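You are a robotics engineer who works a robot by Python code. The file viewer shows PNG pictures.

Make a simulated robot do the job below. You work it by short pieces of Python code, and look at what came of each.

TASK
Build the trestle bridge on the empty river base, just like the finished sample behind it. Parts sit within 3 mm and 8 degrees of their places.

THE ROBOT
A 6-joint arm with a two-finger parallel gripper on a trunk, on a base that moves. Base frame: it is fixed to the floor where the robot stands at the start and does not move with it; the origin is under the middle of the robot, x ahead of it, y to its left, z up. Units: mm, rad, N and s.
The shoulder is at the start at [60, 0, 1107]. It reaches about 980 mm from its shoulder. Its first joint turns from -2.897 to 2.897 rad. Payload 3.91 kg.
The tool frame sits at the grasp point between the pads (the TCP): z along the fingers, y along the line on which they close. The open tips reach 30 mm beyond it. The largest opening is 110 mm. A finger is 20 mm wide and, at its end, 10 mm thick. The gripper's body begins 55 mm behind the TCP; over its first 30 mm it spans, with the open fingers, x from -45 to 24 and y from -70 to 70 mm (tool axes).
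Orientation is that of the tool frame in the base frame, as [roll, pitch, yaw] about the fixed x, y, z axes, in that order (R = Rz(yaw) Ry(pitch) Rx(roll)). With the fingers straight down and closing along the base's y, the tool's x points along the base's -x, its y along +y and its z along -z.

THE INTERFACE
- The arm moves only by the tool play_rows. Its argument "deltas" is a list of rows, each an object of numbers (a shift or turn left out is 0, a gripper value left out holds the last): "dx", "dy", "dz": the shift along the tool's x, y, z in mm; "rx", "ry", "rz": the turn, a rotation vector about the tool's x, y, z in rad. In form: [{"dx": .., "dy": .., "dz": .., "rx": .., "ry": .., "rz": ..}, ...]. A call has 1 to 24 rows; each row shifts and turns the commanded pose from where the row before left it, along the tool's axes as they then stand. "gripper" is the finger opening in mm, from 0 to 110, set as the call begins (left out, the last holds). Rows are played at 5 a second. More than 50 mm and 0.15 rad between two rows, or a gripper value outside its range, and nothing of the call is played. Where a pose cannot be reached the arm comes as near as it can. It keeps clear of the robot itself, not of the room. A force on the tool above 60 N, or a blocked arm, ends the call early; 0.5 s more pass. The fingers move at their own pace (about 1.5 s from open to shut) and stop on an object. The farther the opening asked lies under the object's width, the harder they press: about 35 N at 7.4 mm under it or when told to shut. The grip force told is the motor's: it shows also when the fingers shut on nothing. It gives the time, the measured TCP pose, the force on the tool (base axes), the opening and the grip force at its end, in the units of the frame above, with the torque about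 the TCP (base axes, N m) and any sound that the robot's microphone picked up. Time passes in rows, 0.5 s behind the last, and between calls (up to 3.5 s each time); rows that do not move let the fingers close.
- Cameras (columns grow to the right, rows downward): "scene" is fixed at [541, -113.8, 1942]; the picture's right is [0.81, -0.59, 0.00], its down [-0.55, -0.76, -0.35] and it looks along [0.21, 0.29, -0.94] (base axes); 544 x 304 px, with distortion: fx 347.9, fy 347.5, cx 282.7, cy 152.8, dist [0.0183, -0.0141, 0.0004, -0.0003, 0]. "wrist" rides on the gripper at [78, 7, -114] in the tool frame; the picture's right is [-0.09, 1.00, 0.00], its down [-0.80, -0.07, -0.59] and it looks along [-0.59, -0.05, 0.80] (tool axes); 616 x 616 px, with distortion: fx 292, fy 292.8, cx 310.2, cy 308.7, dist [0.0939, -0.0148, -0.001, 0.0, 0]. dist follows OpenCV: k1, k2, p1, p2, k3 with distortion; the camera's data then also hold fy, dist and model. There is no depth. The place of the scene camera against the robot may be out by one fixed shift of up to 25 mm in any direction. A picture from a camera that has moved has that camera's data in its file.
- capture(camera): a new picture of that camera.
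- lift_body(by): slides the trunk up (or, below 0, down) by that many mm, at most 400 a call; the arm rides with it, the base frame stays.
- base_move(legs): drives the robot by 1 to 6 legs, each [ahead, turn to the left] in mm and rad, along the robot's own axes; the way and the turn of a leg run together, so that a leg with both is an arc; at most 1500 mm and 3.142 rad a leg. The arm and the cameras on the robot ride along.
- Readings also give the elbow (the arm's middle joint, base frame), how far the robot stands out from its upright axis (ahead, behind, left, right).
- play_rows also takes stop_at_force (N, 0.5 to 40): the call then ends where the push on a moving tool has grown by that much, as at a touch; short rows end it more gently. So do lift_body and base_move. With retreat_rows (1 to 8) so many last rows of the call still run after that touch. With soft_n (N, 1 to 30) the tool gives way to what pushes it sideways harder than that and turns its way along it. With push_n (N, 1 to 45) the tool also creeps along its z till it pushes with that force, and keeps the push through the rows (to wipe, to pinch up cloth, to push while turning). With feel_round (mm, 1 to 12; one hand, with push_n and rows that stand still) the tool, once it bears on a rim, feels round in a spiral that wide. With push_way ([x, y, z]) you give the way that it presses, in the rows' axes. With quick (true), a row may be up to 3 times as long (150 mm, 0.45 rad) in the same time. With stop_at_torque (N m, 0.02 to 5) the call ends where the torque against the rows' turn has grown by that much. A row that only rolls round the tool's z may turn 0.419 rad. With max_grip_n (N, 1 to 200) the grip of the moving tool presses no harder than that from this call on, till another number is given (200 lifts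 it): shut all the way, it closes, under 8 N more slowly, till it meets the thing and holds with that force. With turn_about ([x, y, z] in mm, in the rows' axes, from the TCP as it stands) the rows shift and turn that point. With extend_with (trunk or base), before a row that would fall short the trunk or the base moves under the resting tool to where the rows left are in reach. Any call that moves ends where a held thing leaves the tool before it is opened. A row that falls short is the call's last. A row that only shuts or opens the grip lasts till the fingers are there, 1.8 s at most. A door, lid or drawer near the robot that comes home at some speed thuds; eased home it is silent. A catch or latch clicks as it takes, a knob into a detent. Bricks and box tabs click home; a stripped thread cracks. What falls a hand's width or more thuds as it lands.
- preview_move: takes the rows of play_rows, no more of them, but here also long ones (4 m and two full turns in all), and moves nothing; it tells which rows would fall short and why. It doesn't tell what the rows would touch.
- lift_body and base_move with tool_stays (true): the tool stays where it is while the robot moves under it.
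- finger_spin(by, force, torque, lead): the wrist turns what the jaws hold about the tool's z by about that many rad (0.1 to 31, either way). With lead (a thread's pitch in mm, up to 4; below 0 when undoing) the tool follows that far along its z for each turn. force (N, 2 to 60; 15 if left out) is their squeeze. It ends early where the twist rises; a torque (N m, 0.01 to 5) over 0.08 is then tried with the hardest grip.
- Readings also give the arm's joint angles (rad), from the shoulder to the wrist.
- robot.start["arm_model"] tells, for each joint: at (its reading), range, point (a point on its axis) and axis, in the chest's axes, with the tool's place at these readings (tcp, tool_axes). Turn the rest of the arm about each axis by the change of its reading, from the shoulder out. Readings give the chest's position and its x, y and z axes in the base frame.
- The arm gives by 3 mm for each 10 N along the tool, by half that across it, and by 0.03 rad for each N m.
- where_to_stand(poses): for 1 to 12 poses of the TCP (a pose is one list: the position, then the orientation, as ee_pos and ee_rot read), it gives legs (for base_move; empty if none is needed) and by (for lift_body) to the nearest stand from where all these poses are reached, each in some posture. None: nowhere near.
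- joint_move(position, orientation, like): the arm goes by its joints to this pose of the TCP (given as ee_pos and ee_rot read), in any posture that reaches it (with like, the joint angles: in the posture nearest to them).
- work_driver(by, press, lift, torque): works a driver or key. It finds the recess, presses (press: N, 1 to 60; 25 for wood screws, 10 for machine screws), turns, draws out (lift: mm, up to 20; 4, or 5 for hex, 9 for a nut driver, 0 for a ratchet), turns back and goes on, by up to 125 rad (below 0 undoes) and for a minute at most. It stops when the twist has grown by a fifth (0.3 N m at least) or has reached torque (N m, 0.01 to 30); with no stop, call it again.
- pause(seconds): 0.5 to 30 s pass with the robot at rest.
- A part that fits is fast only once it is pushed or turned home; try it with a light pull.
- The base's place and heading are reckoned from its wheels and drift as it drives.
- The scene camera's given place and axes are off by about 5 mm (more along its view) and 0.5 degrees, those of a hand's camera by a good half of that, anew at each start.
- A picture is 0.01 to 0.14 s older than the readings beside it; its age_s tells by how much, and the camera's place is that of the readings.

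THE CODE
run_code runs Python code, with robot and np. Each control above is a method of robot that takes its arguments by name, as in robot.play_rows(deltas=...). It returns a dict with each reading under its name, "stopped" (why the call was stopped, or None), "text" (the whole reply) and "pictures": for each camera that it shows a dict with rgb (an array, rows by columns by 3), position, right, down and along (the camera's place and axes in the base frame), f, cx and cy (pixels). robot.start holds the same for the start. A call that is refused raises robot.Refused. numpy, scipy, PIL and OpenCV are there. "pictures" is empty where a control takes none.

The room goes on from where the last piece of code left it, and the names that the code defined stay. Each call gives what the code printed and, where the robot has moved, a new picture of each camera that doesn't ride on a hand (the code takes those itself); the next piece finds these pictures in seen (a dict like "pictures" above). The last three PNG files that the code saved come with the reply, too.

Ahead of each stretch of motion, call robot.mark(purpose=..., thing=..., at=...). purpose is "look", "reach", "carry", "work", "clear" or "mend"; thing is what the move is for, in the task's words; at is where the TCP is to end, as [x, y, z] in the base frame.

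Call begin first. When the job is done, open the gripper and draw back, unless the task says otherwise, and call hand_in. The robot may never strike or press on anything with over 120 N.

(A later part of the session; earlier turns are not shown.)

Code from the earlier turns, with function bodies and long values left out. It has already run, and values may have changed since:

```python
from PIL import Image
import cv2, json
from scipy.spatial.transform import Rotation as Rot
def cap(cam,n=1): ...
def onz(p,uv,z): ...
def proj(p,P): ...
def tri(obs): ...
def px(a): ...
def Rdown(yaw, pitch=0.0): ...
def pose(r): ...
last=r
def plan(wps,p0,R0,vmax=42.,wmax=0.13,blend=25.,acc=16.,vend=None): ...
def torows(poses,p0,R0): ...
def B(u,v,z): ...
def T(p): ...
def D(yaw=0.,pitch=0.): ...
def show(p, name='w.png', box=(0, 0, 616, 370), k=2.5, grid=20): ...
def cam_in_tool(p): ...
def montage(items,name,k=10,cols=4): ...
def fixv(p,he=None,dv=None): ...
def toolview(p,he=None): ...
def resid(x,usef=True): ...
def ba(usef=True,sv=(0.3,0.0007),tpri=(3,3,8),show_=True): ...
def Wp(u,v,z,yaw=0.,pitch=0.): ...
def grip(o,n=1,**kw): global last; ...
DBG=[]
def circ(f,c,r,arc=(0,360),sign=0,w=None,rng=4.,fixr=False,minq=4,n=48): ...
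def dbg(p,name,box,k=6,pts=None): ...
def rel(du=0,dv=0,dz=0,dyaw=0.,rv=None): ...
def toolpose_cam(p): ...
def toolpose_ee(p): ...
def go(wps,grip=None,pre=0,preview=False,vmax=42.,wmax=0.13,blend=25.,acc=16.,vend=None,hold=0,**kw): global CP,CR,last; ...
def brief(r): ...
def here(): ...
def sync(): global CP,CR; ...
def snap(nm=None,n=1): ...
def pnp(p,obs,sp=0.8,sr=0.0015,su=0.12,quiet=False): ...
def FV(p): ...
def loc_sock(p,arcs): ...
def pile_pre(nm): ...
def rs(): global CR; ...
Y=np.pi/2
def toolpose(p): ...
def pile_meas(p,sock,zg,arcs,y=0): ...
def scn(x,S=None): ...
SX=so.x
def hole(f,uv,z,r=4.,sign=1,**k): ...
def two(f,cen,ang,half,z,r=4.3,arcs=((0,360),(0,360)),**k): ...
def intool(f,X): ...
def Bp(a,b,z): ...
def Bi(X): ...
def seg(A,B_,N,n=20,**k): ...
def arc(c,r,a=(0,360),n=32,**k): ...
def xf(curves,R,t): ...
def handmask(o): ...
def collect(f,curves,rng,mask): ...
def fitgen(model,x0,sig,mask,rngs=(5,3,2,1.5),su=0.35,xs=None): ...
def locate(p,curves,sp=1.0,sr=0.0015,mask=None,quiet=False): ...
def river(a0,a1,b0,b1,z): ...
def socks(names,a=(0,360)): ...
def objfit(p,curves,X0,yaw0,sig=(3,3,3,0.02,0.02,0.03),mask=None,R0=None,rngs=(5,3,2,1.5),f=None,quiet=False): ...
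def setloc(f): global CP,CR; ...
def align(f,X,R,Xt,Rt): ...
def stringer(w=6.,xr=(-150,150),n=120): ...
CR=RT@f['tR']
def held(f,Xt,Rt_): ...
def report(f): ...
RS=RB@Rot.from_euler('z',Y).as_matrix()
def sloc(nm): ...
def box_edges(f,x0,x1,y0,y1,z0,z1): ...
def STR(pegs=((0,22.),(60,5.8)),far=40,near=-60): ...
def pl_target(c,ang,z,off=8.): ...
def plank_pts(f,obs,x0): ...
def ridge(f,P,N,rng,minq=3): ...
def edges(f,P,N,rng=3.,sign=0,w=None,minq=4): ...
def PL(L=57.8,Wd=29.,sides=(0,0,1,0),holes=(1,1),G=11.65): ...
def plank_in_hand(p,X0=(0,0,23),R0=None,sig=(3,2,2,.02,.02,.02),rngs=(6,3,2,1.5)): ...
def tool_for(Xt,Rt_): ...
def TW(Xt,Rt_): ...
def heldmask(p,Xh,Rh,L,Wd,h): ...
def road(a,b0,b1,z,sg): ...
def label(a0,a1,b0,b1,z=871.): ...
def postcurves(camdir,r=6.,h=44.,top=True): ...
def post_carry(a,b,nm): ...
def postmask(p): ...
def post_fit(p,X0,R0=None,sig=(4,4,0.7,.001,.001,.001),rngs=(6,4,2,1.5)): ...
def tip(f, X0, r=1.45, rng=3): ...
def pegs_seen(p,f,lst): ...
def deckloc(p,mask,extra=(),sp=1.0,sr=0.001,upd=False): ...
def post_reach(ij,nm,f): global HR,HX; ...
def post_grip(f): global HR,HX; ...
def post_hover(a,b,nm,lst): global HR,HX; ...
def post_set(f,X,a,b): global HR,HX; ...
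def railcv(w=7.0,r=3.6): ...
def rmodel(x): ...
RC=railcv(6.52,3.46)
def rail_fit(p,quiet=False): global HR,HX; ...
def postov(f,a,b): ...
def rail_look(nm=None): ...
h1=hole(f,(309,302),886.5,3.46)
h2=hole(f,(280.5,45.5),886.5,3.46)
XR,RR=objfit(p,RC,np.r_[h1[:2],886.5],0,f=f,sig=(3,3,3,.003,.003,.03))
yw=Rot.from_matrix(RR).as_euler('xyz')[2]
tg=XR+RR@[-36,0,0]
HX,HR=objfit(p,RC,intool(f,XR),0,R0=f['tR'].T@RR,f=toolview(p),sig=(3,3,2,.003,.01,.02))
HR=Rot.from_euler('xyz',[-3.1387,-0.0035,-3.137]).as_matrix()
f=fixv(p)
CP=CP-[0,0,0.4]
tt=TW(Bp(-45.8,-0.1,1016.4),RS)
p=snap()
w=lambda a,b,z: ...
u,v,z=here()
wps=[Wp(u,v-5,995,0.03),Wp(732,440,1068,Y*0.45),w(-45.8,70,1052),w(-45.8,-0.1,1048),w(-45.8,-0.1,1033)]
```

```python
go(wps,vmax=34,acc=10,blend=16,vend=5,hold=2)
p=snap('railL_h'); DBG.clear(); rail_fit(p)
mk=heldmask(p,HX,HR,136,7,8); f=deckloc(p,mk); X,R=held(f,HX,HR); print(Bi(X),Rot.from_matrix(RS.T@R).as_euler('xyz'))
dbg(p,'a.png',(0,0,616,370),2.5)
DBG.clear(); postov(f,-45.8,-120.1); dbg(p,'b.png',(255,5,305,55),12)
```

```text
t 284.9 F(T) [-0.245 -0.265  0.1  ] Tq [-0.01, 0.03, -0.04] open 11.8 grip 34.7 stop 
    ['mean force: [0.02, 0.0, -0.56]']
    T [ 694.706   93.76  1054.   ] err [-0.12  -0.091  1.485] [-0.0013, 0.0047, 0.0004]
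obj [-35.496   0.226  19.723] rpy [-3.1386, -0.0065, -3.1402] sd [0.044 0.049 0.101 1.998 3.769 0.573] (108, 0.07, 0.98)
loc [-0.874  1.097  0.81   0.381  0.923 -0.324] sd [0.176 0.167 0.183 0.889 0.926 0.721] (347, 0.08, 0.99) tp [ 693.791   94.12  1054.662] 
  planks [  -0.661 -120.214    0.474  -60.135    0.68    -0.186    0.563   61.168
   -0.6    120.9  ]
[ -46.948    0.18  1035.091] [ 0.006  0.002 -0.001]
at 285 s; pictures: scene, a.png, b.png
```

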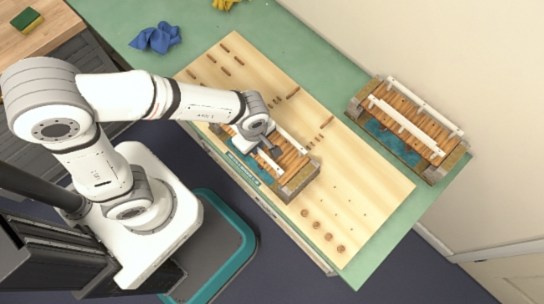

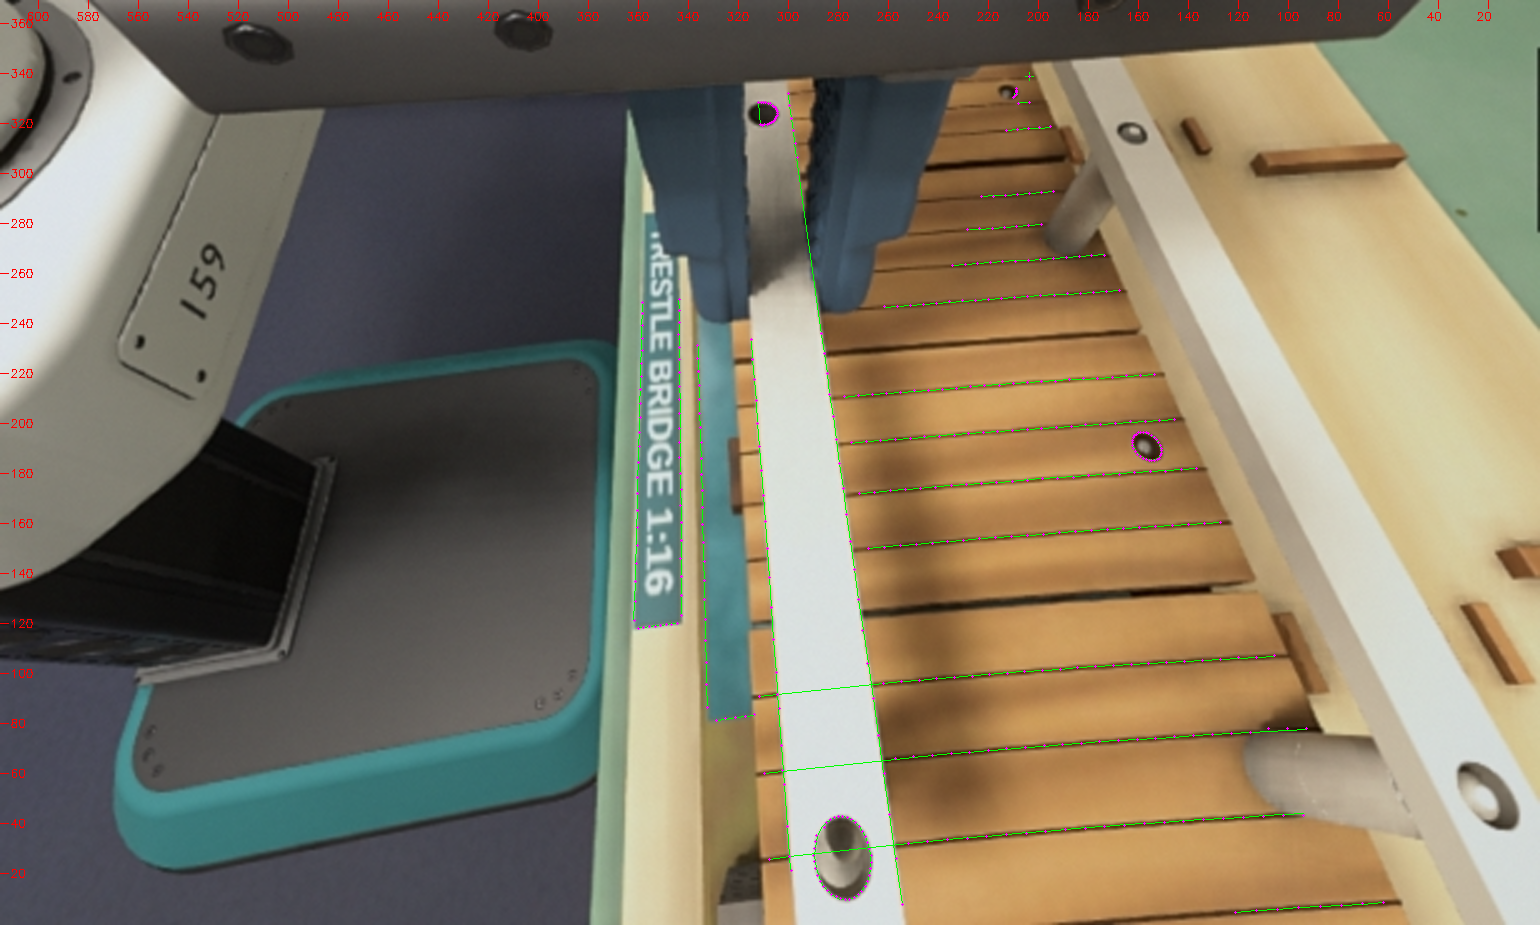

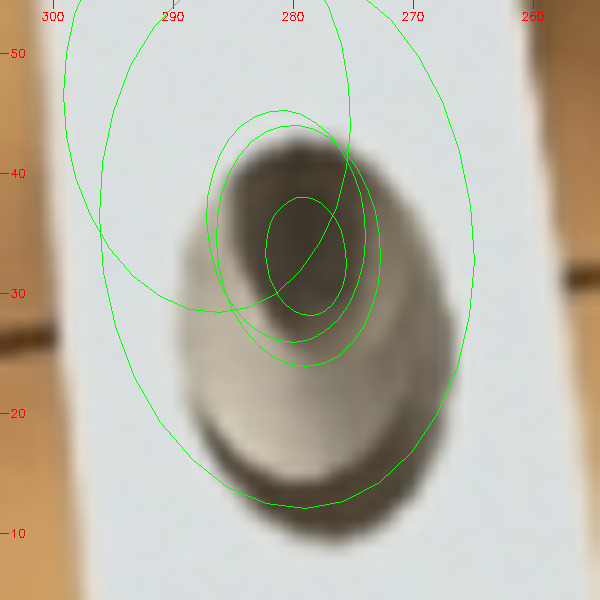

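```python
setloc(f)
w1=align(f,X,R,Bp(-45.7,0.05,1028),RS); w2=align(f,X,R,Bp(-45.7,0.05,1013.4),RS)
go([w1,w2],vmax=3.5,blend=1,acc=3,stop_at_force=6,hold=1)
p,f,X,R=rail_look('railL_s'); show(p,'a.png',(0,0,616,370),2.5); show(p,'b.png',(255,5,305,55),8,10); show(p,'c.png',(290,305,330,345),10,10)
```

```text
t 287.0 F(T) [ 0.166 -0.229  1.6  ] Tq [0.02, 0.02, 0.02] open 11.8 grip 35.0 stop stopped in row 8: the force on the tool changed by as much as was aske
    T [ 694.674   93.563 1038.5  ] err [-0.277 -0.388  0.   ] [-0.0075, -0.0056, 0.0]
obj [-35.548   0.176  19.645] rpy [-3.1386, -0.0088, -3.1404] sd [0.041 0.052 0.108 1.998 3.609 0.559] (109, 0.07, 1.0)
loc [-0.688  0.975  0.013  0.478  0.63   0.009] sd [0.163 0.152 0.182 0.902 0.936 0.738] (323, 0.09, 0.98) tp [ 693.555   93.703 1037.474] 
  planks [  -0.66  -120.088    0.429  -60.029    0.68    -0.184    1.299   61.138
   -0.6    120.9  ]
rail [ -46.977   -0.248 1017.865] [-0.005  0.008  0.001] ends [ -46.889 -120.245 1018.792] [ -47.064  119.748 1016.938]
at 287 s; pictures: scene, a.png, b.png, c.png
```

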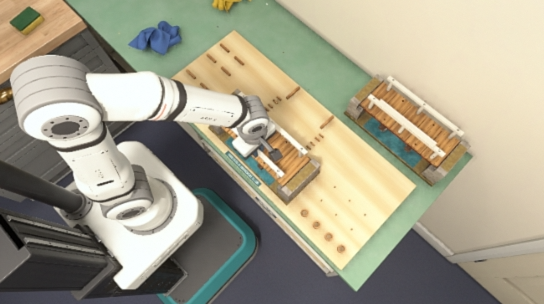

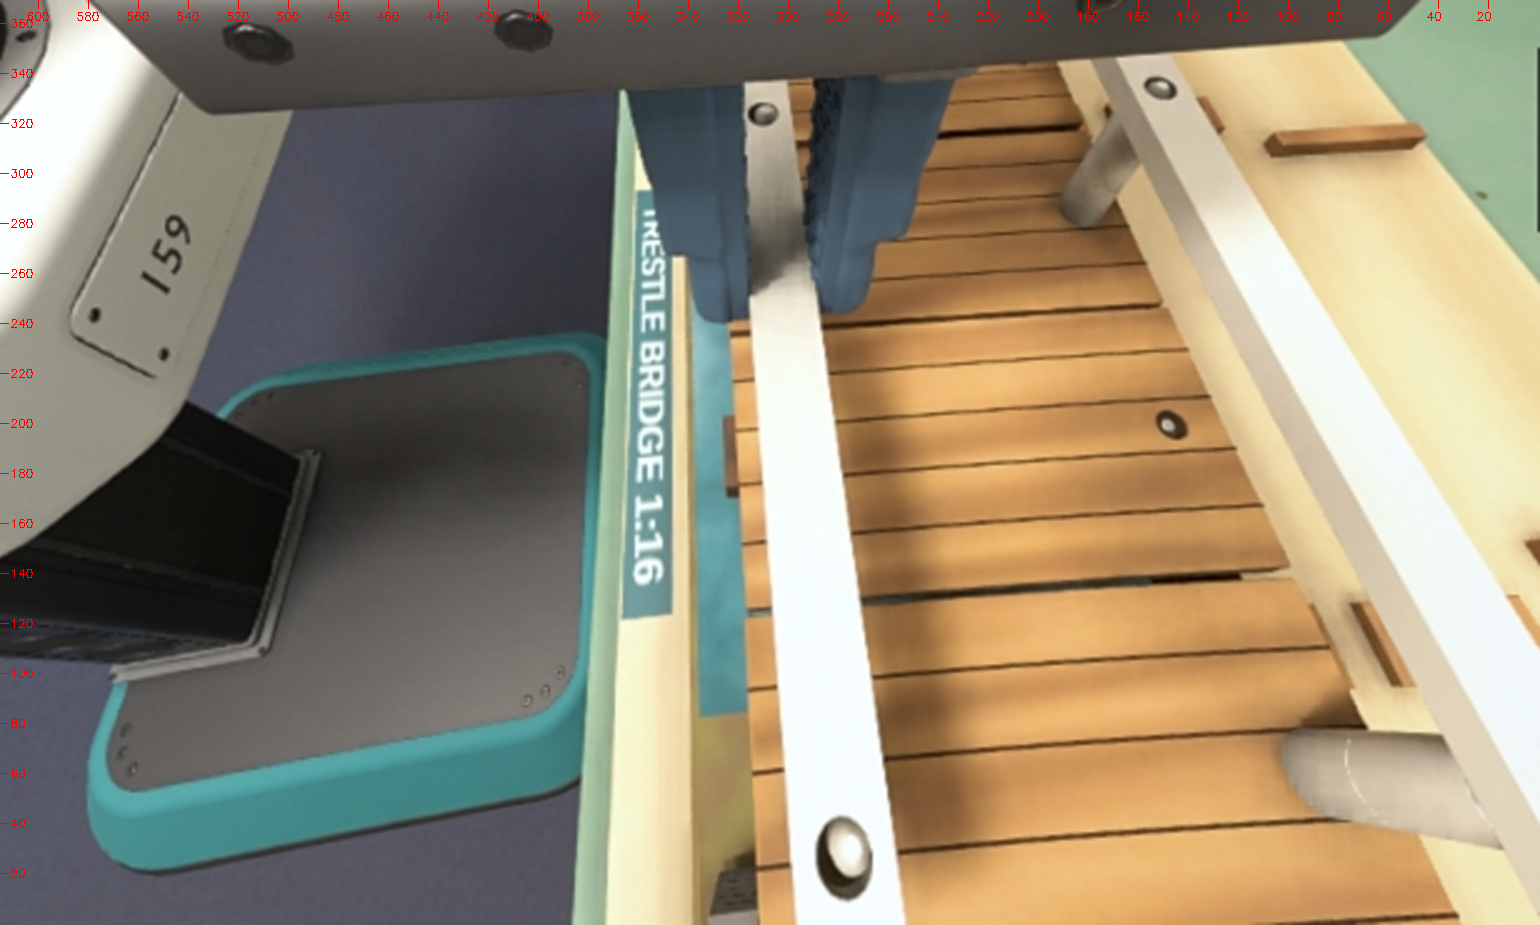

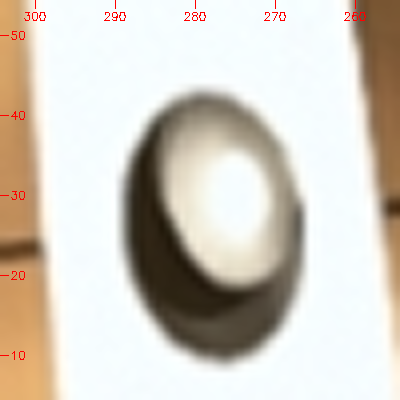

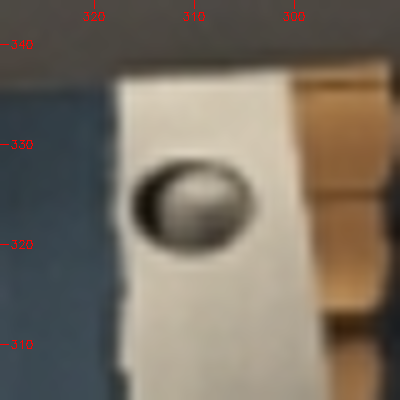

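```python
setloc(f); u,v,z=here()
wps=[Wp(u,v,1085,Y),Wp(738,85,1230,Y)]
r=robot.preview_move(deltas=torows([wps[0],wps[1]],CP,CR)); print(r['text'])
assert 'every row is in reach' in r['text']
robot.mark(purpose='clear',thing='second handrail',at=wps[-1][0].tolist())
go(wps,grip=76,pre=2,blend=18,vend=8,hold=2)
p=snap('final'); f=fixv(p); show(p,'a.png',(150,0,460,370),3.5)
```

```text
every row is in reach
t 290.6 F(T) [-0.723 -0.087  0.3  ] Tq [0.03, -0.04, 0.0] open 76.4 grip 0.1 stop 
    ['mean force: [0.11, -0.19, 0.07]']
    T [ 739.672   84.267 1228.2  ] err [ 1.672 -0.733 -1.8  ] [0.0, 0.0046, -0.0032]
at 291 s; pictures: scene, a.png
```

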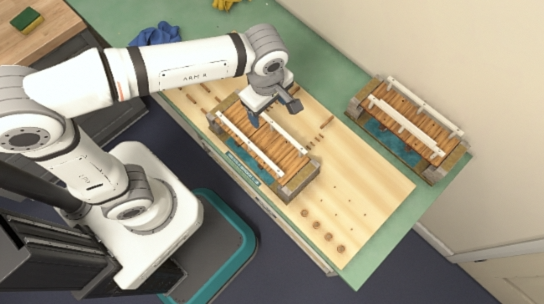

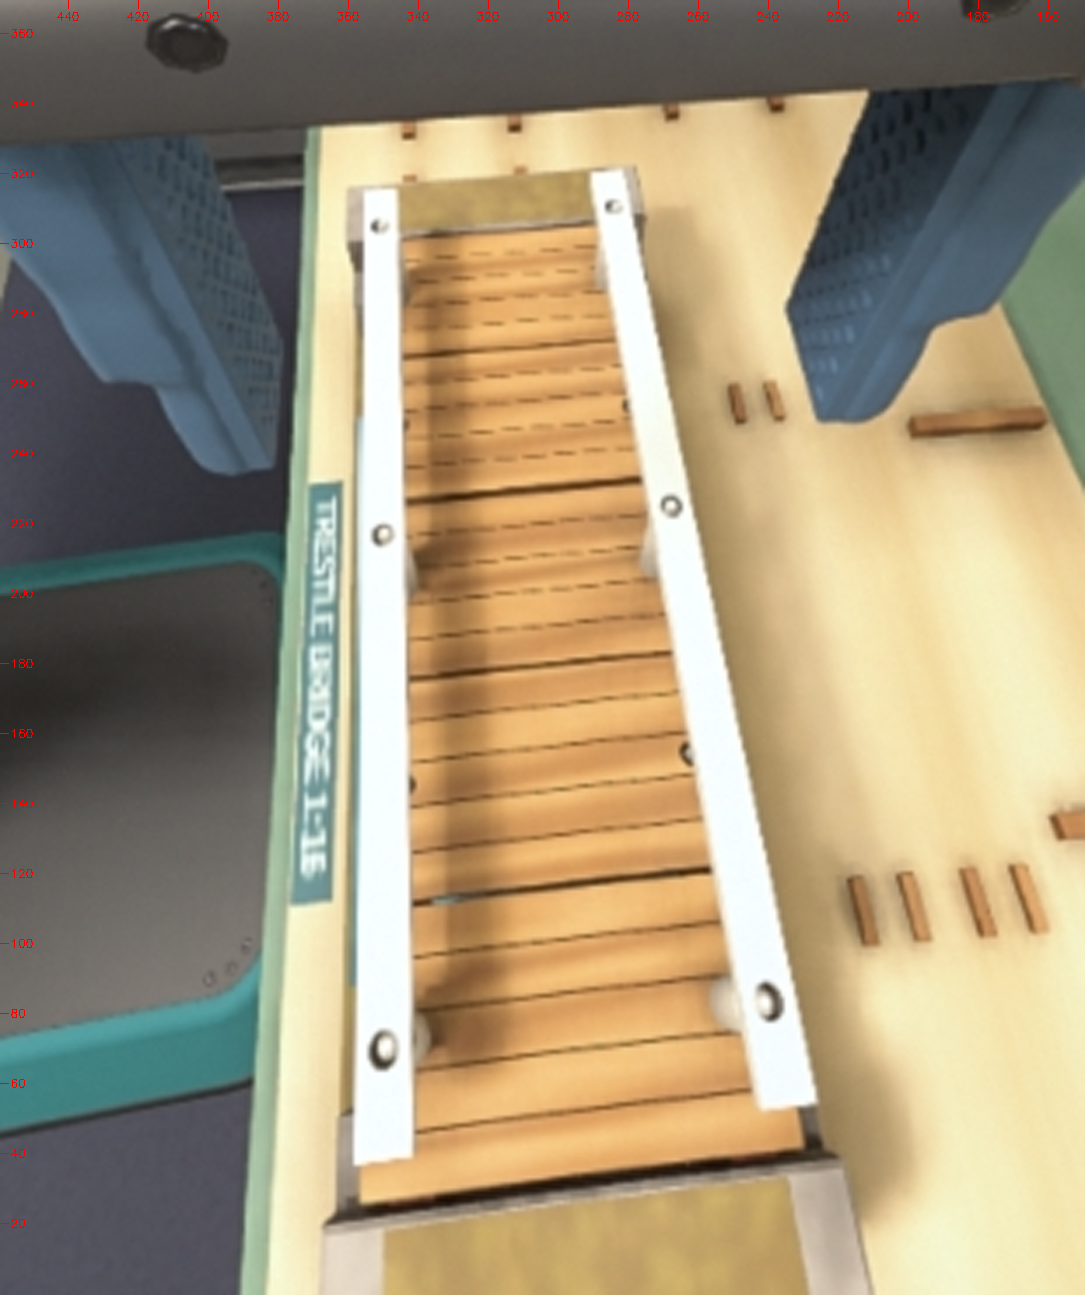

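```python
DBG.clear()
mk=handmask(76)
for a in(-46,46):
    P=[Bp(a+da,b,z) for da in(-8,8) for b in(-138,138) for z in(1008,1017)]
    cv2.fillConvexPoly(mk,cv2.convexHull(proj(f,P).astype(np.int32)),1)
f=deckloc(p,mk); DBG.clear()
RC2=RC+[seg((s*136.5,-5,0),(s*136.5,5,0),(s,0,0),n=8,sign=-1) for s in(-1,1)]
for a in(-46,46):
    X,R=objfit(p,RC,Bp(a,0,1016.4),0,R0=RS,f=f,sig=(3,3,4,.003,.03,.03),rngs=(3,2,1.5),quiet=True)
    print('rail',a,Bi(X),'ends',Bi(X-120*R[:,0]),Bi(X+120*R[:,0]))
dbg(p,'a.png',(220,20,380,330),4)
sc=scn(SX,cap('scene',8))
im=cv2.resize(sc['rgb'][55:215,190:490].astype(np.uint8),None,fx=5,fy=5,interpolation=cv2.INTER_CUBIC); Image.fromarray(im).save('b.png')
```

```text
loc [-0.639  1.078  0.259 -0.736  1.357  0.047] sd [0.272 0.241 0.194 0.802 0.798 0.533] (575, 0.13, 0.95) tp [ 738.456   84.994 1228.385] 
  planks [  -0.66  -120.042   -0.003  -60.129    0.68    -0.443    1.252   60.877
   -0.601  120.727]
rail -46 [ -46.482   -0.192 1016.996] ends [ -46.319 -120.191 1017.2  ] [ -46.645  119.808 1016.793]
rail 46 [  45.346    0.097 1017.538] ends [  46.19  -119.9   1017.827] [  44.503  120.094 1017.25 ]
at 291 s; pictures: a.png, b.png
```

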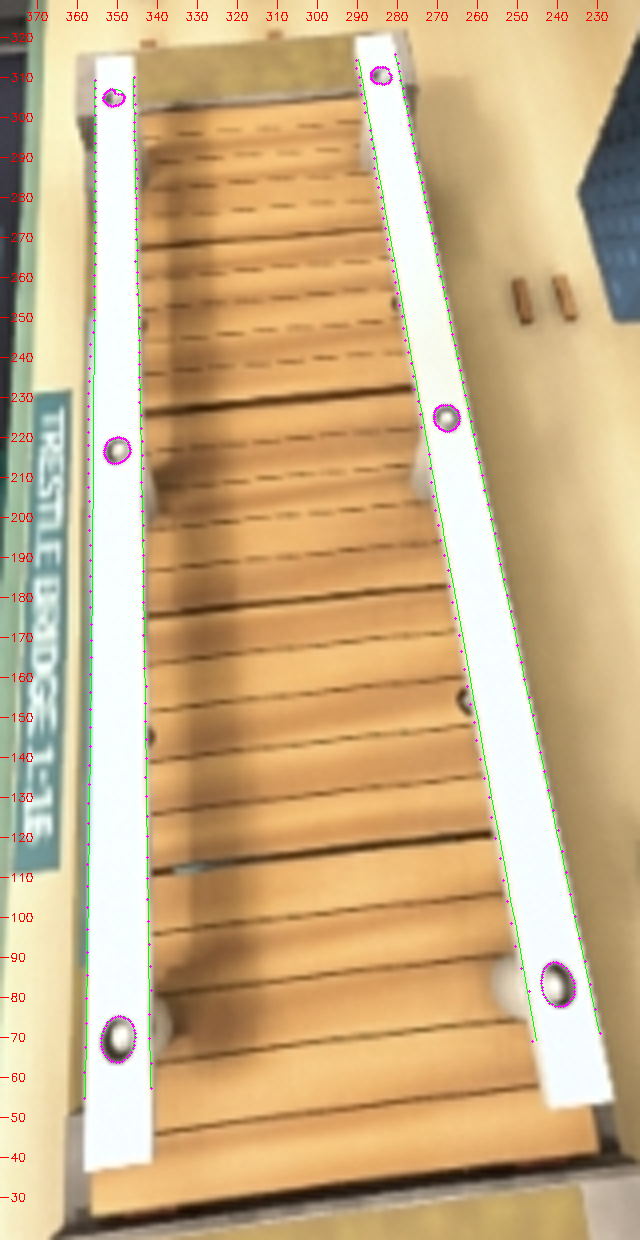

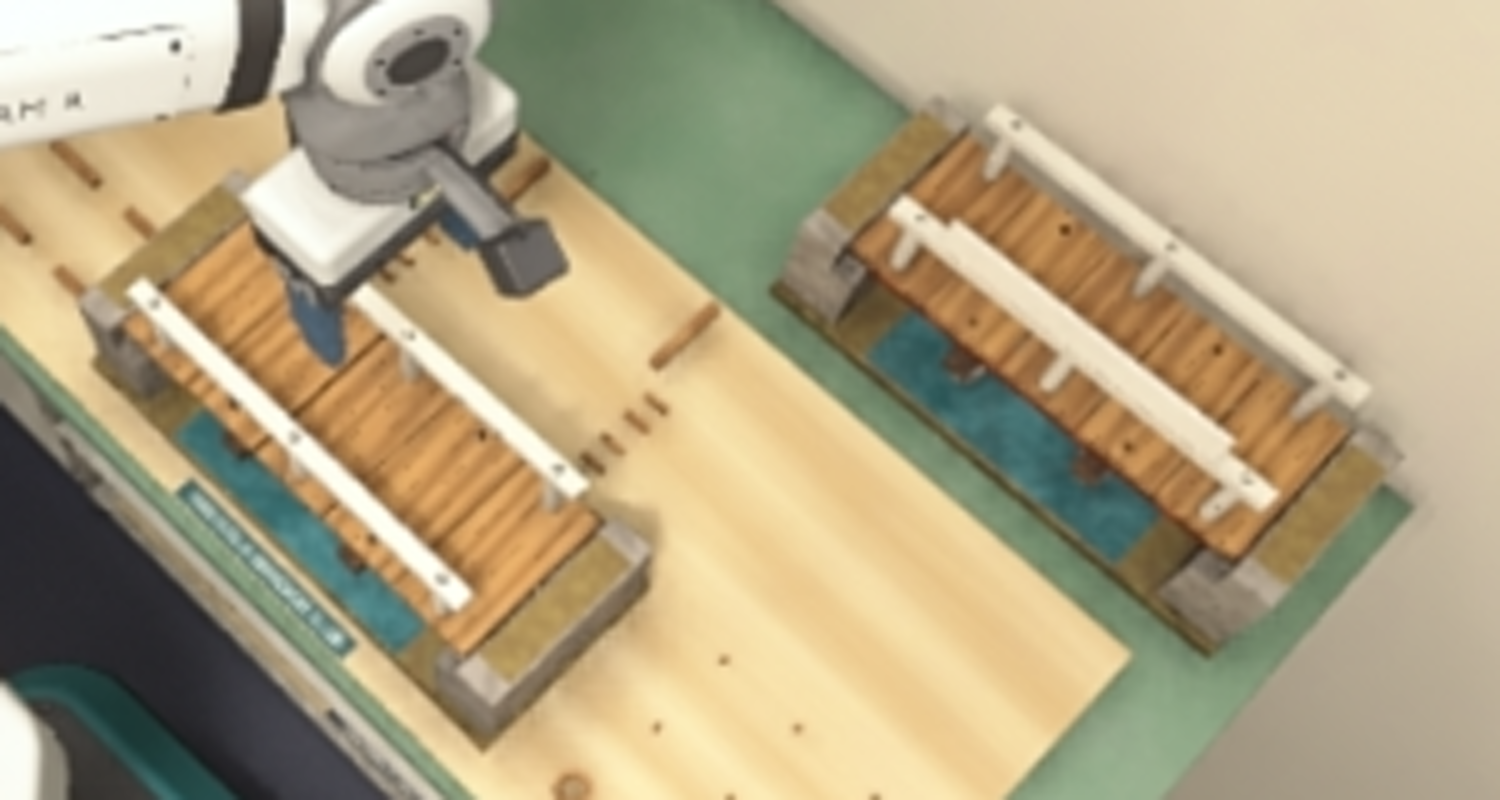

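Request:
hand_in()

```text
Handed in.
```

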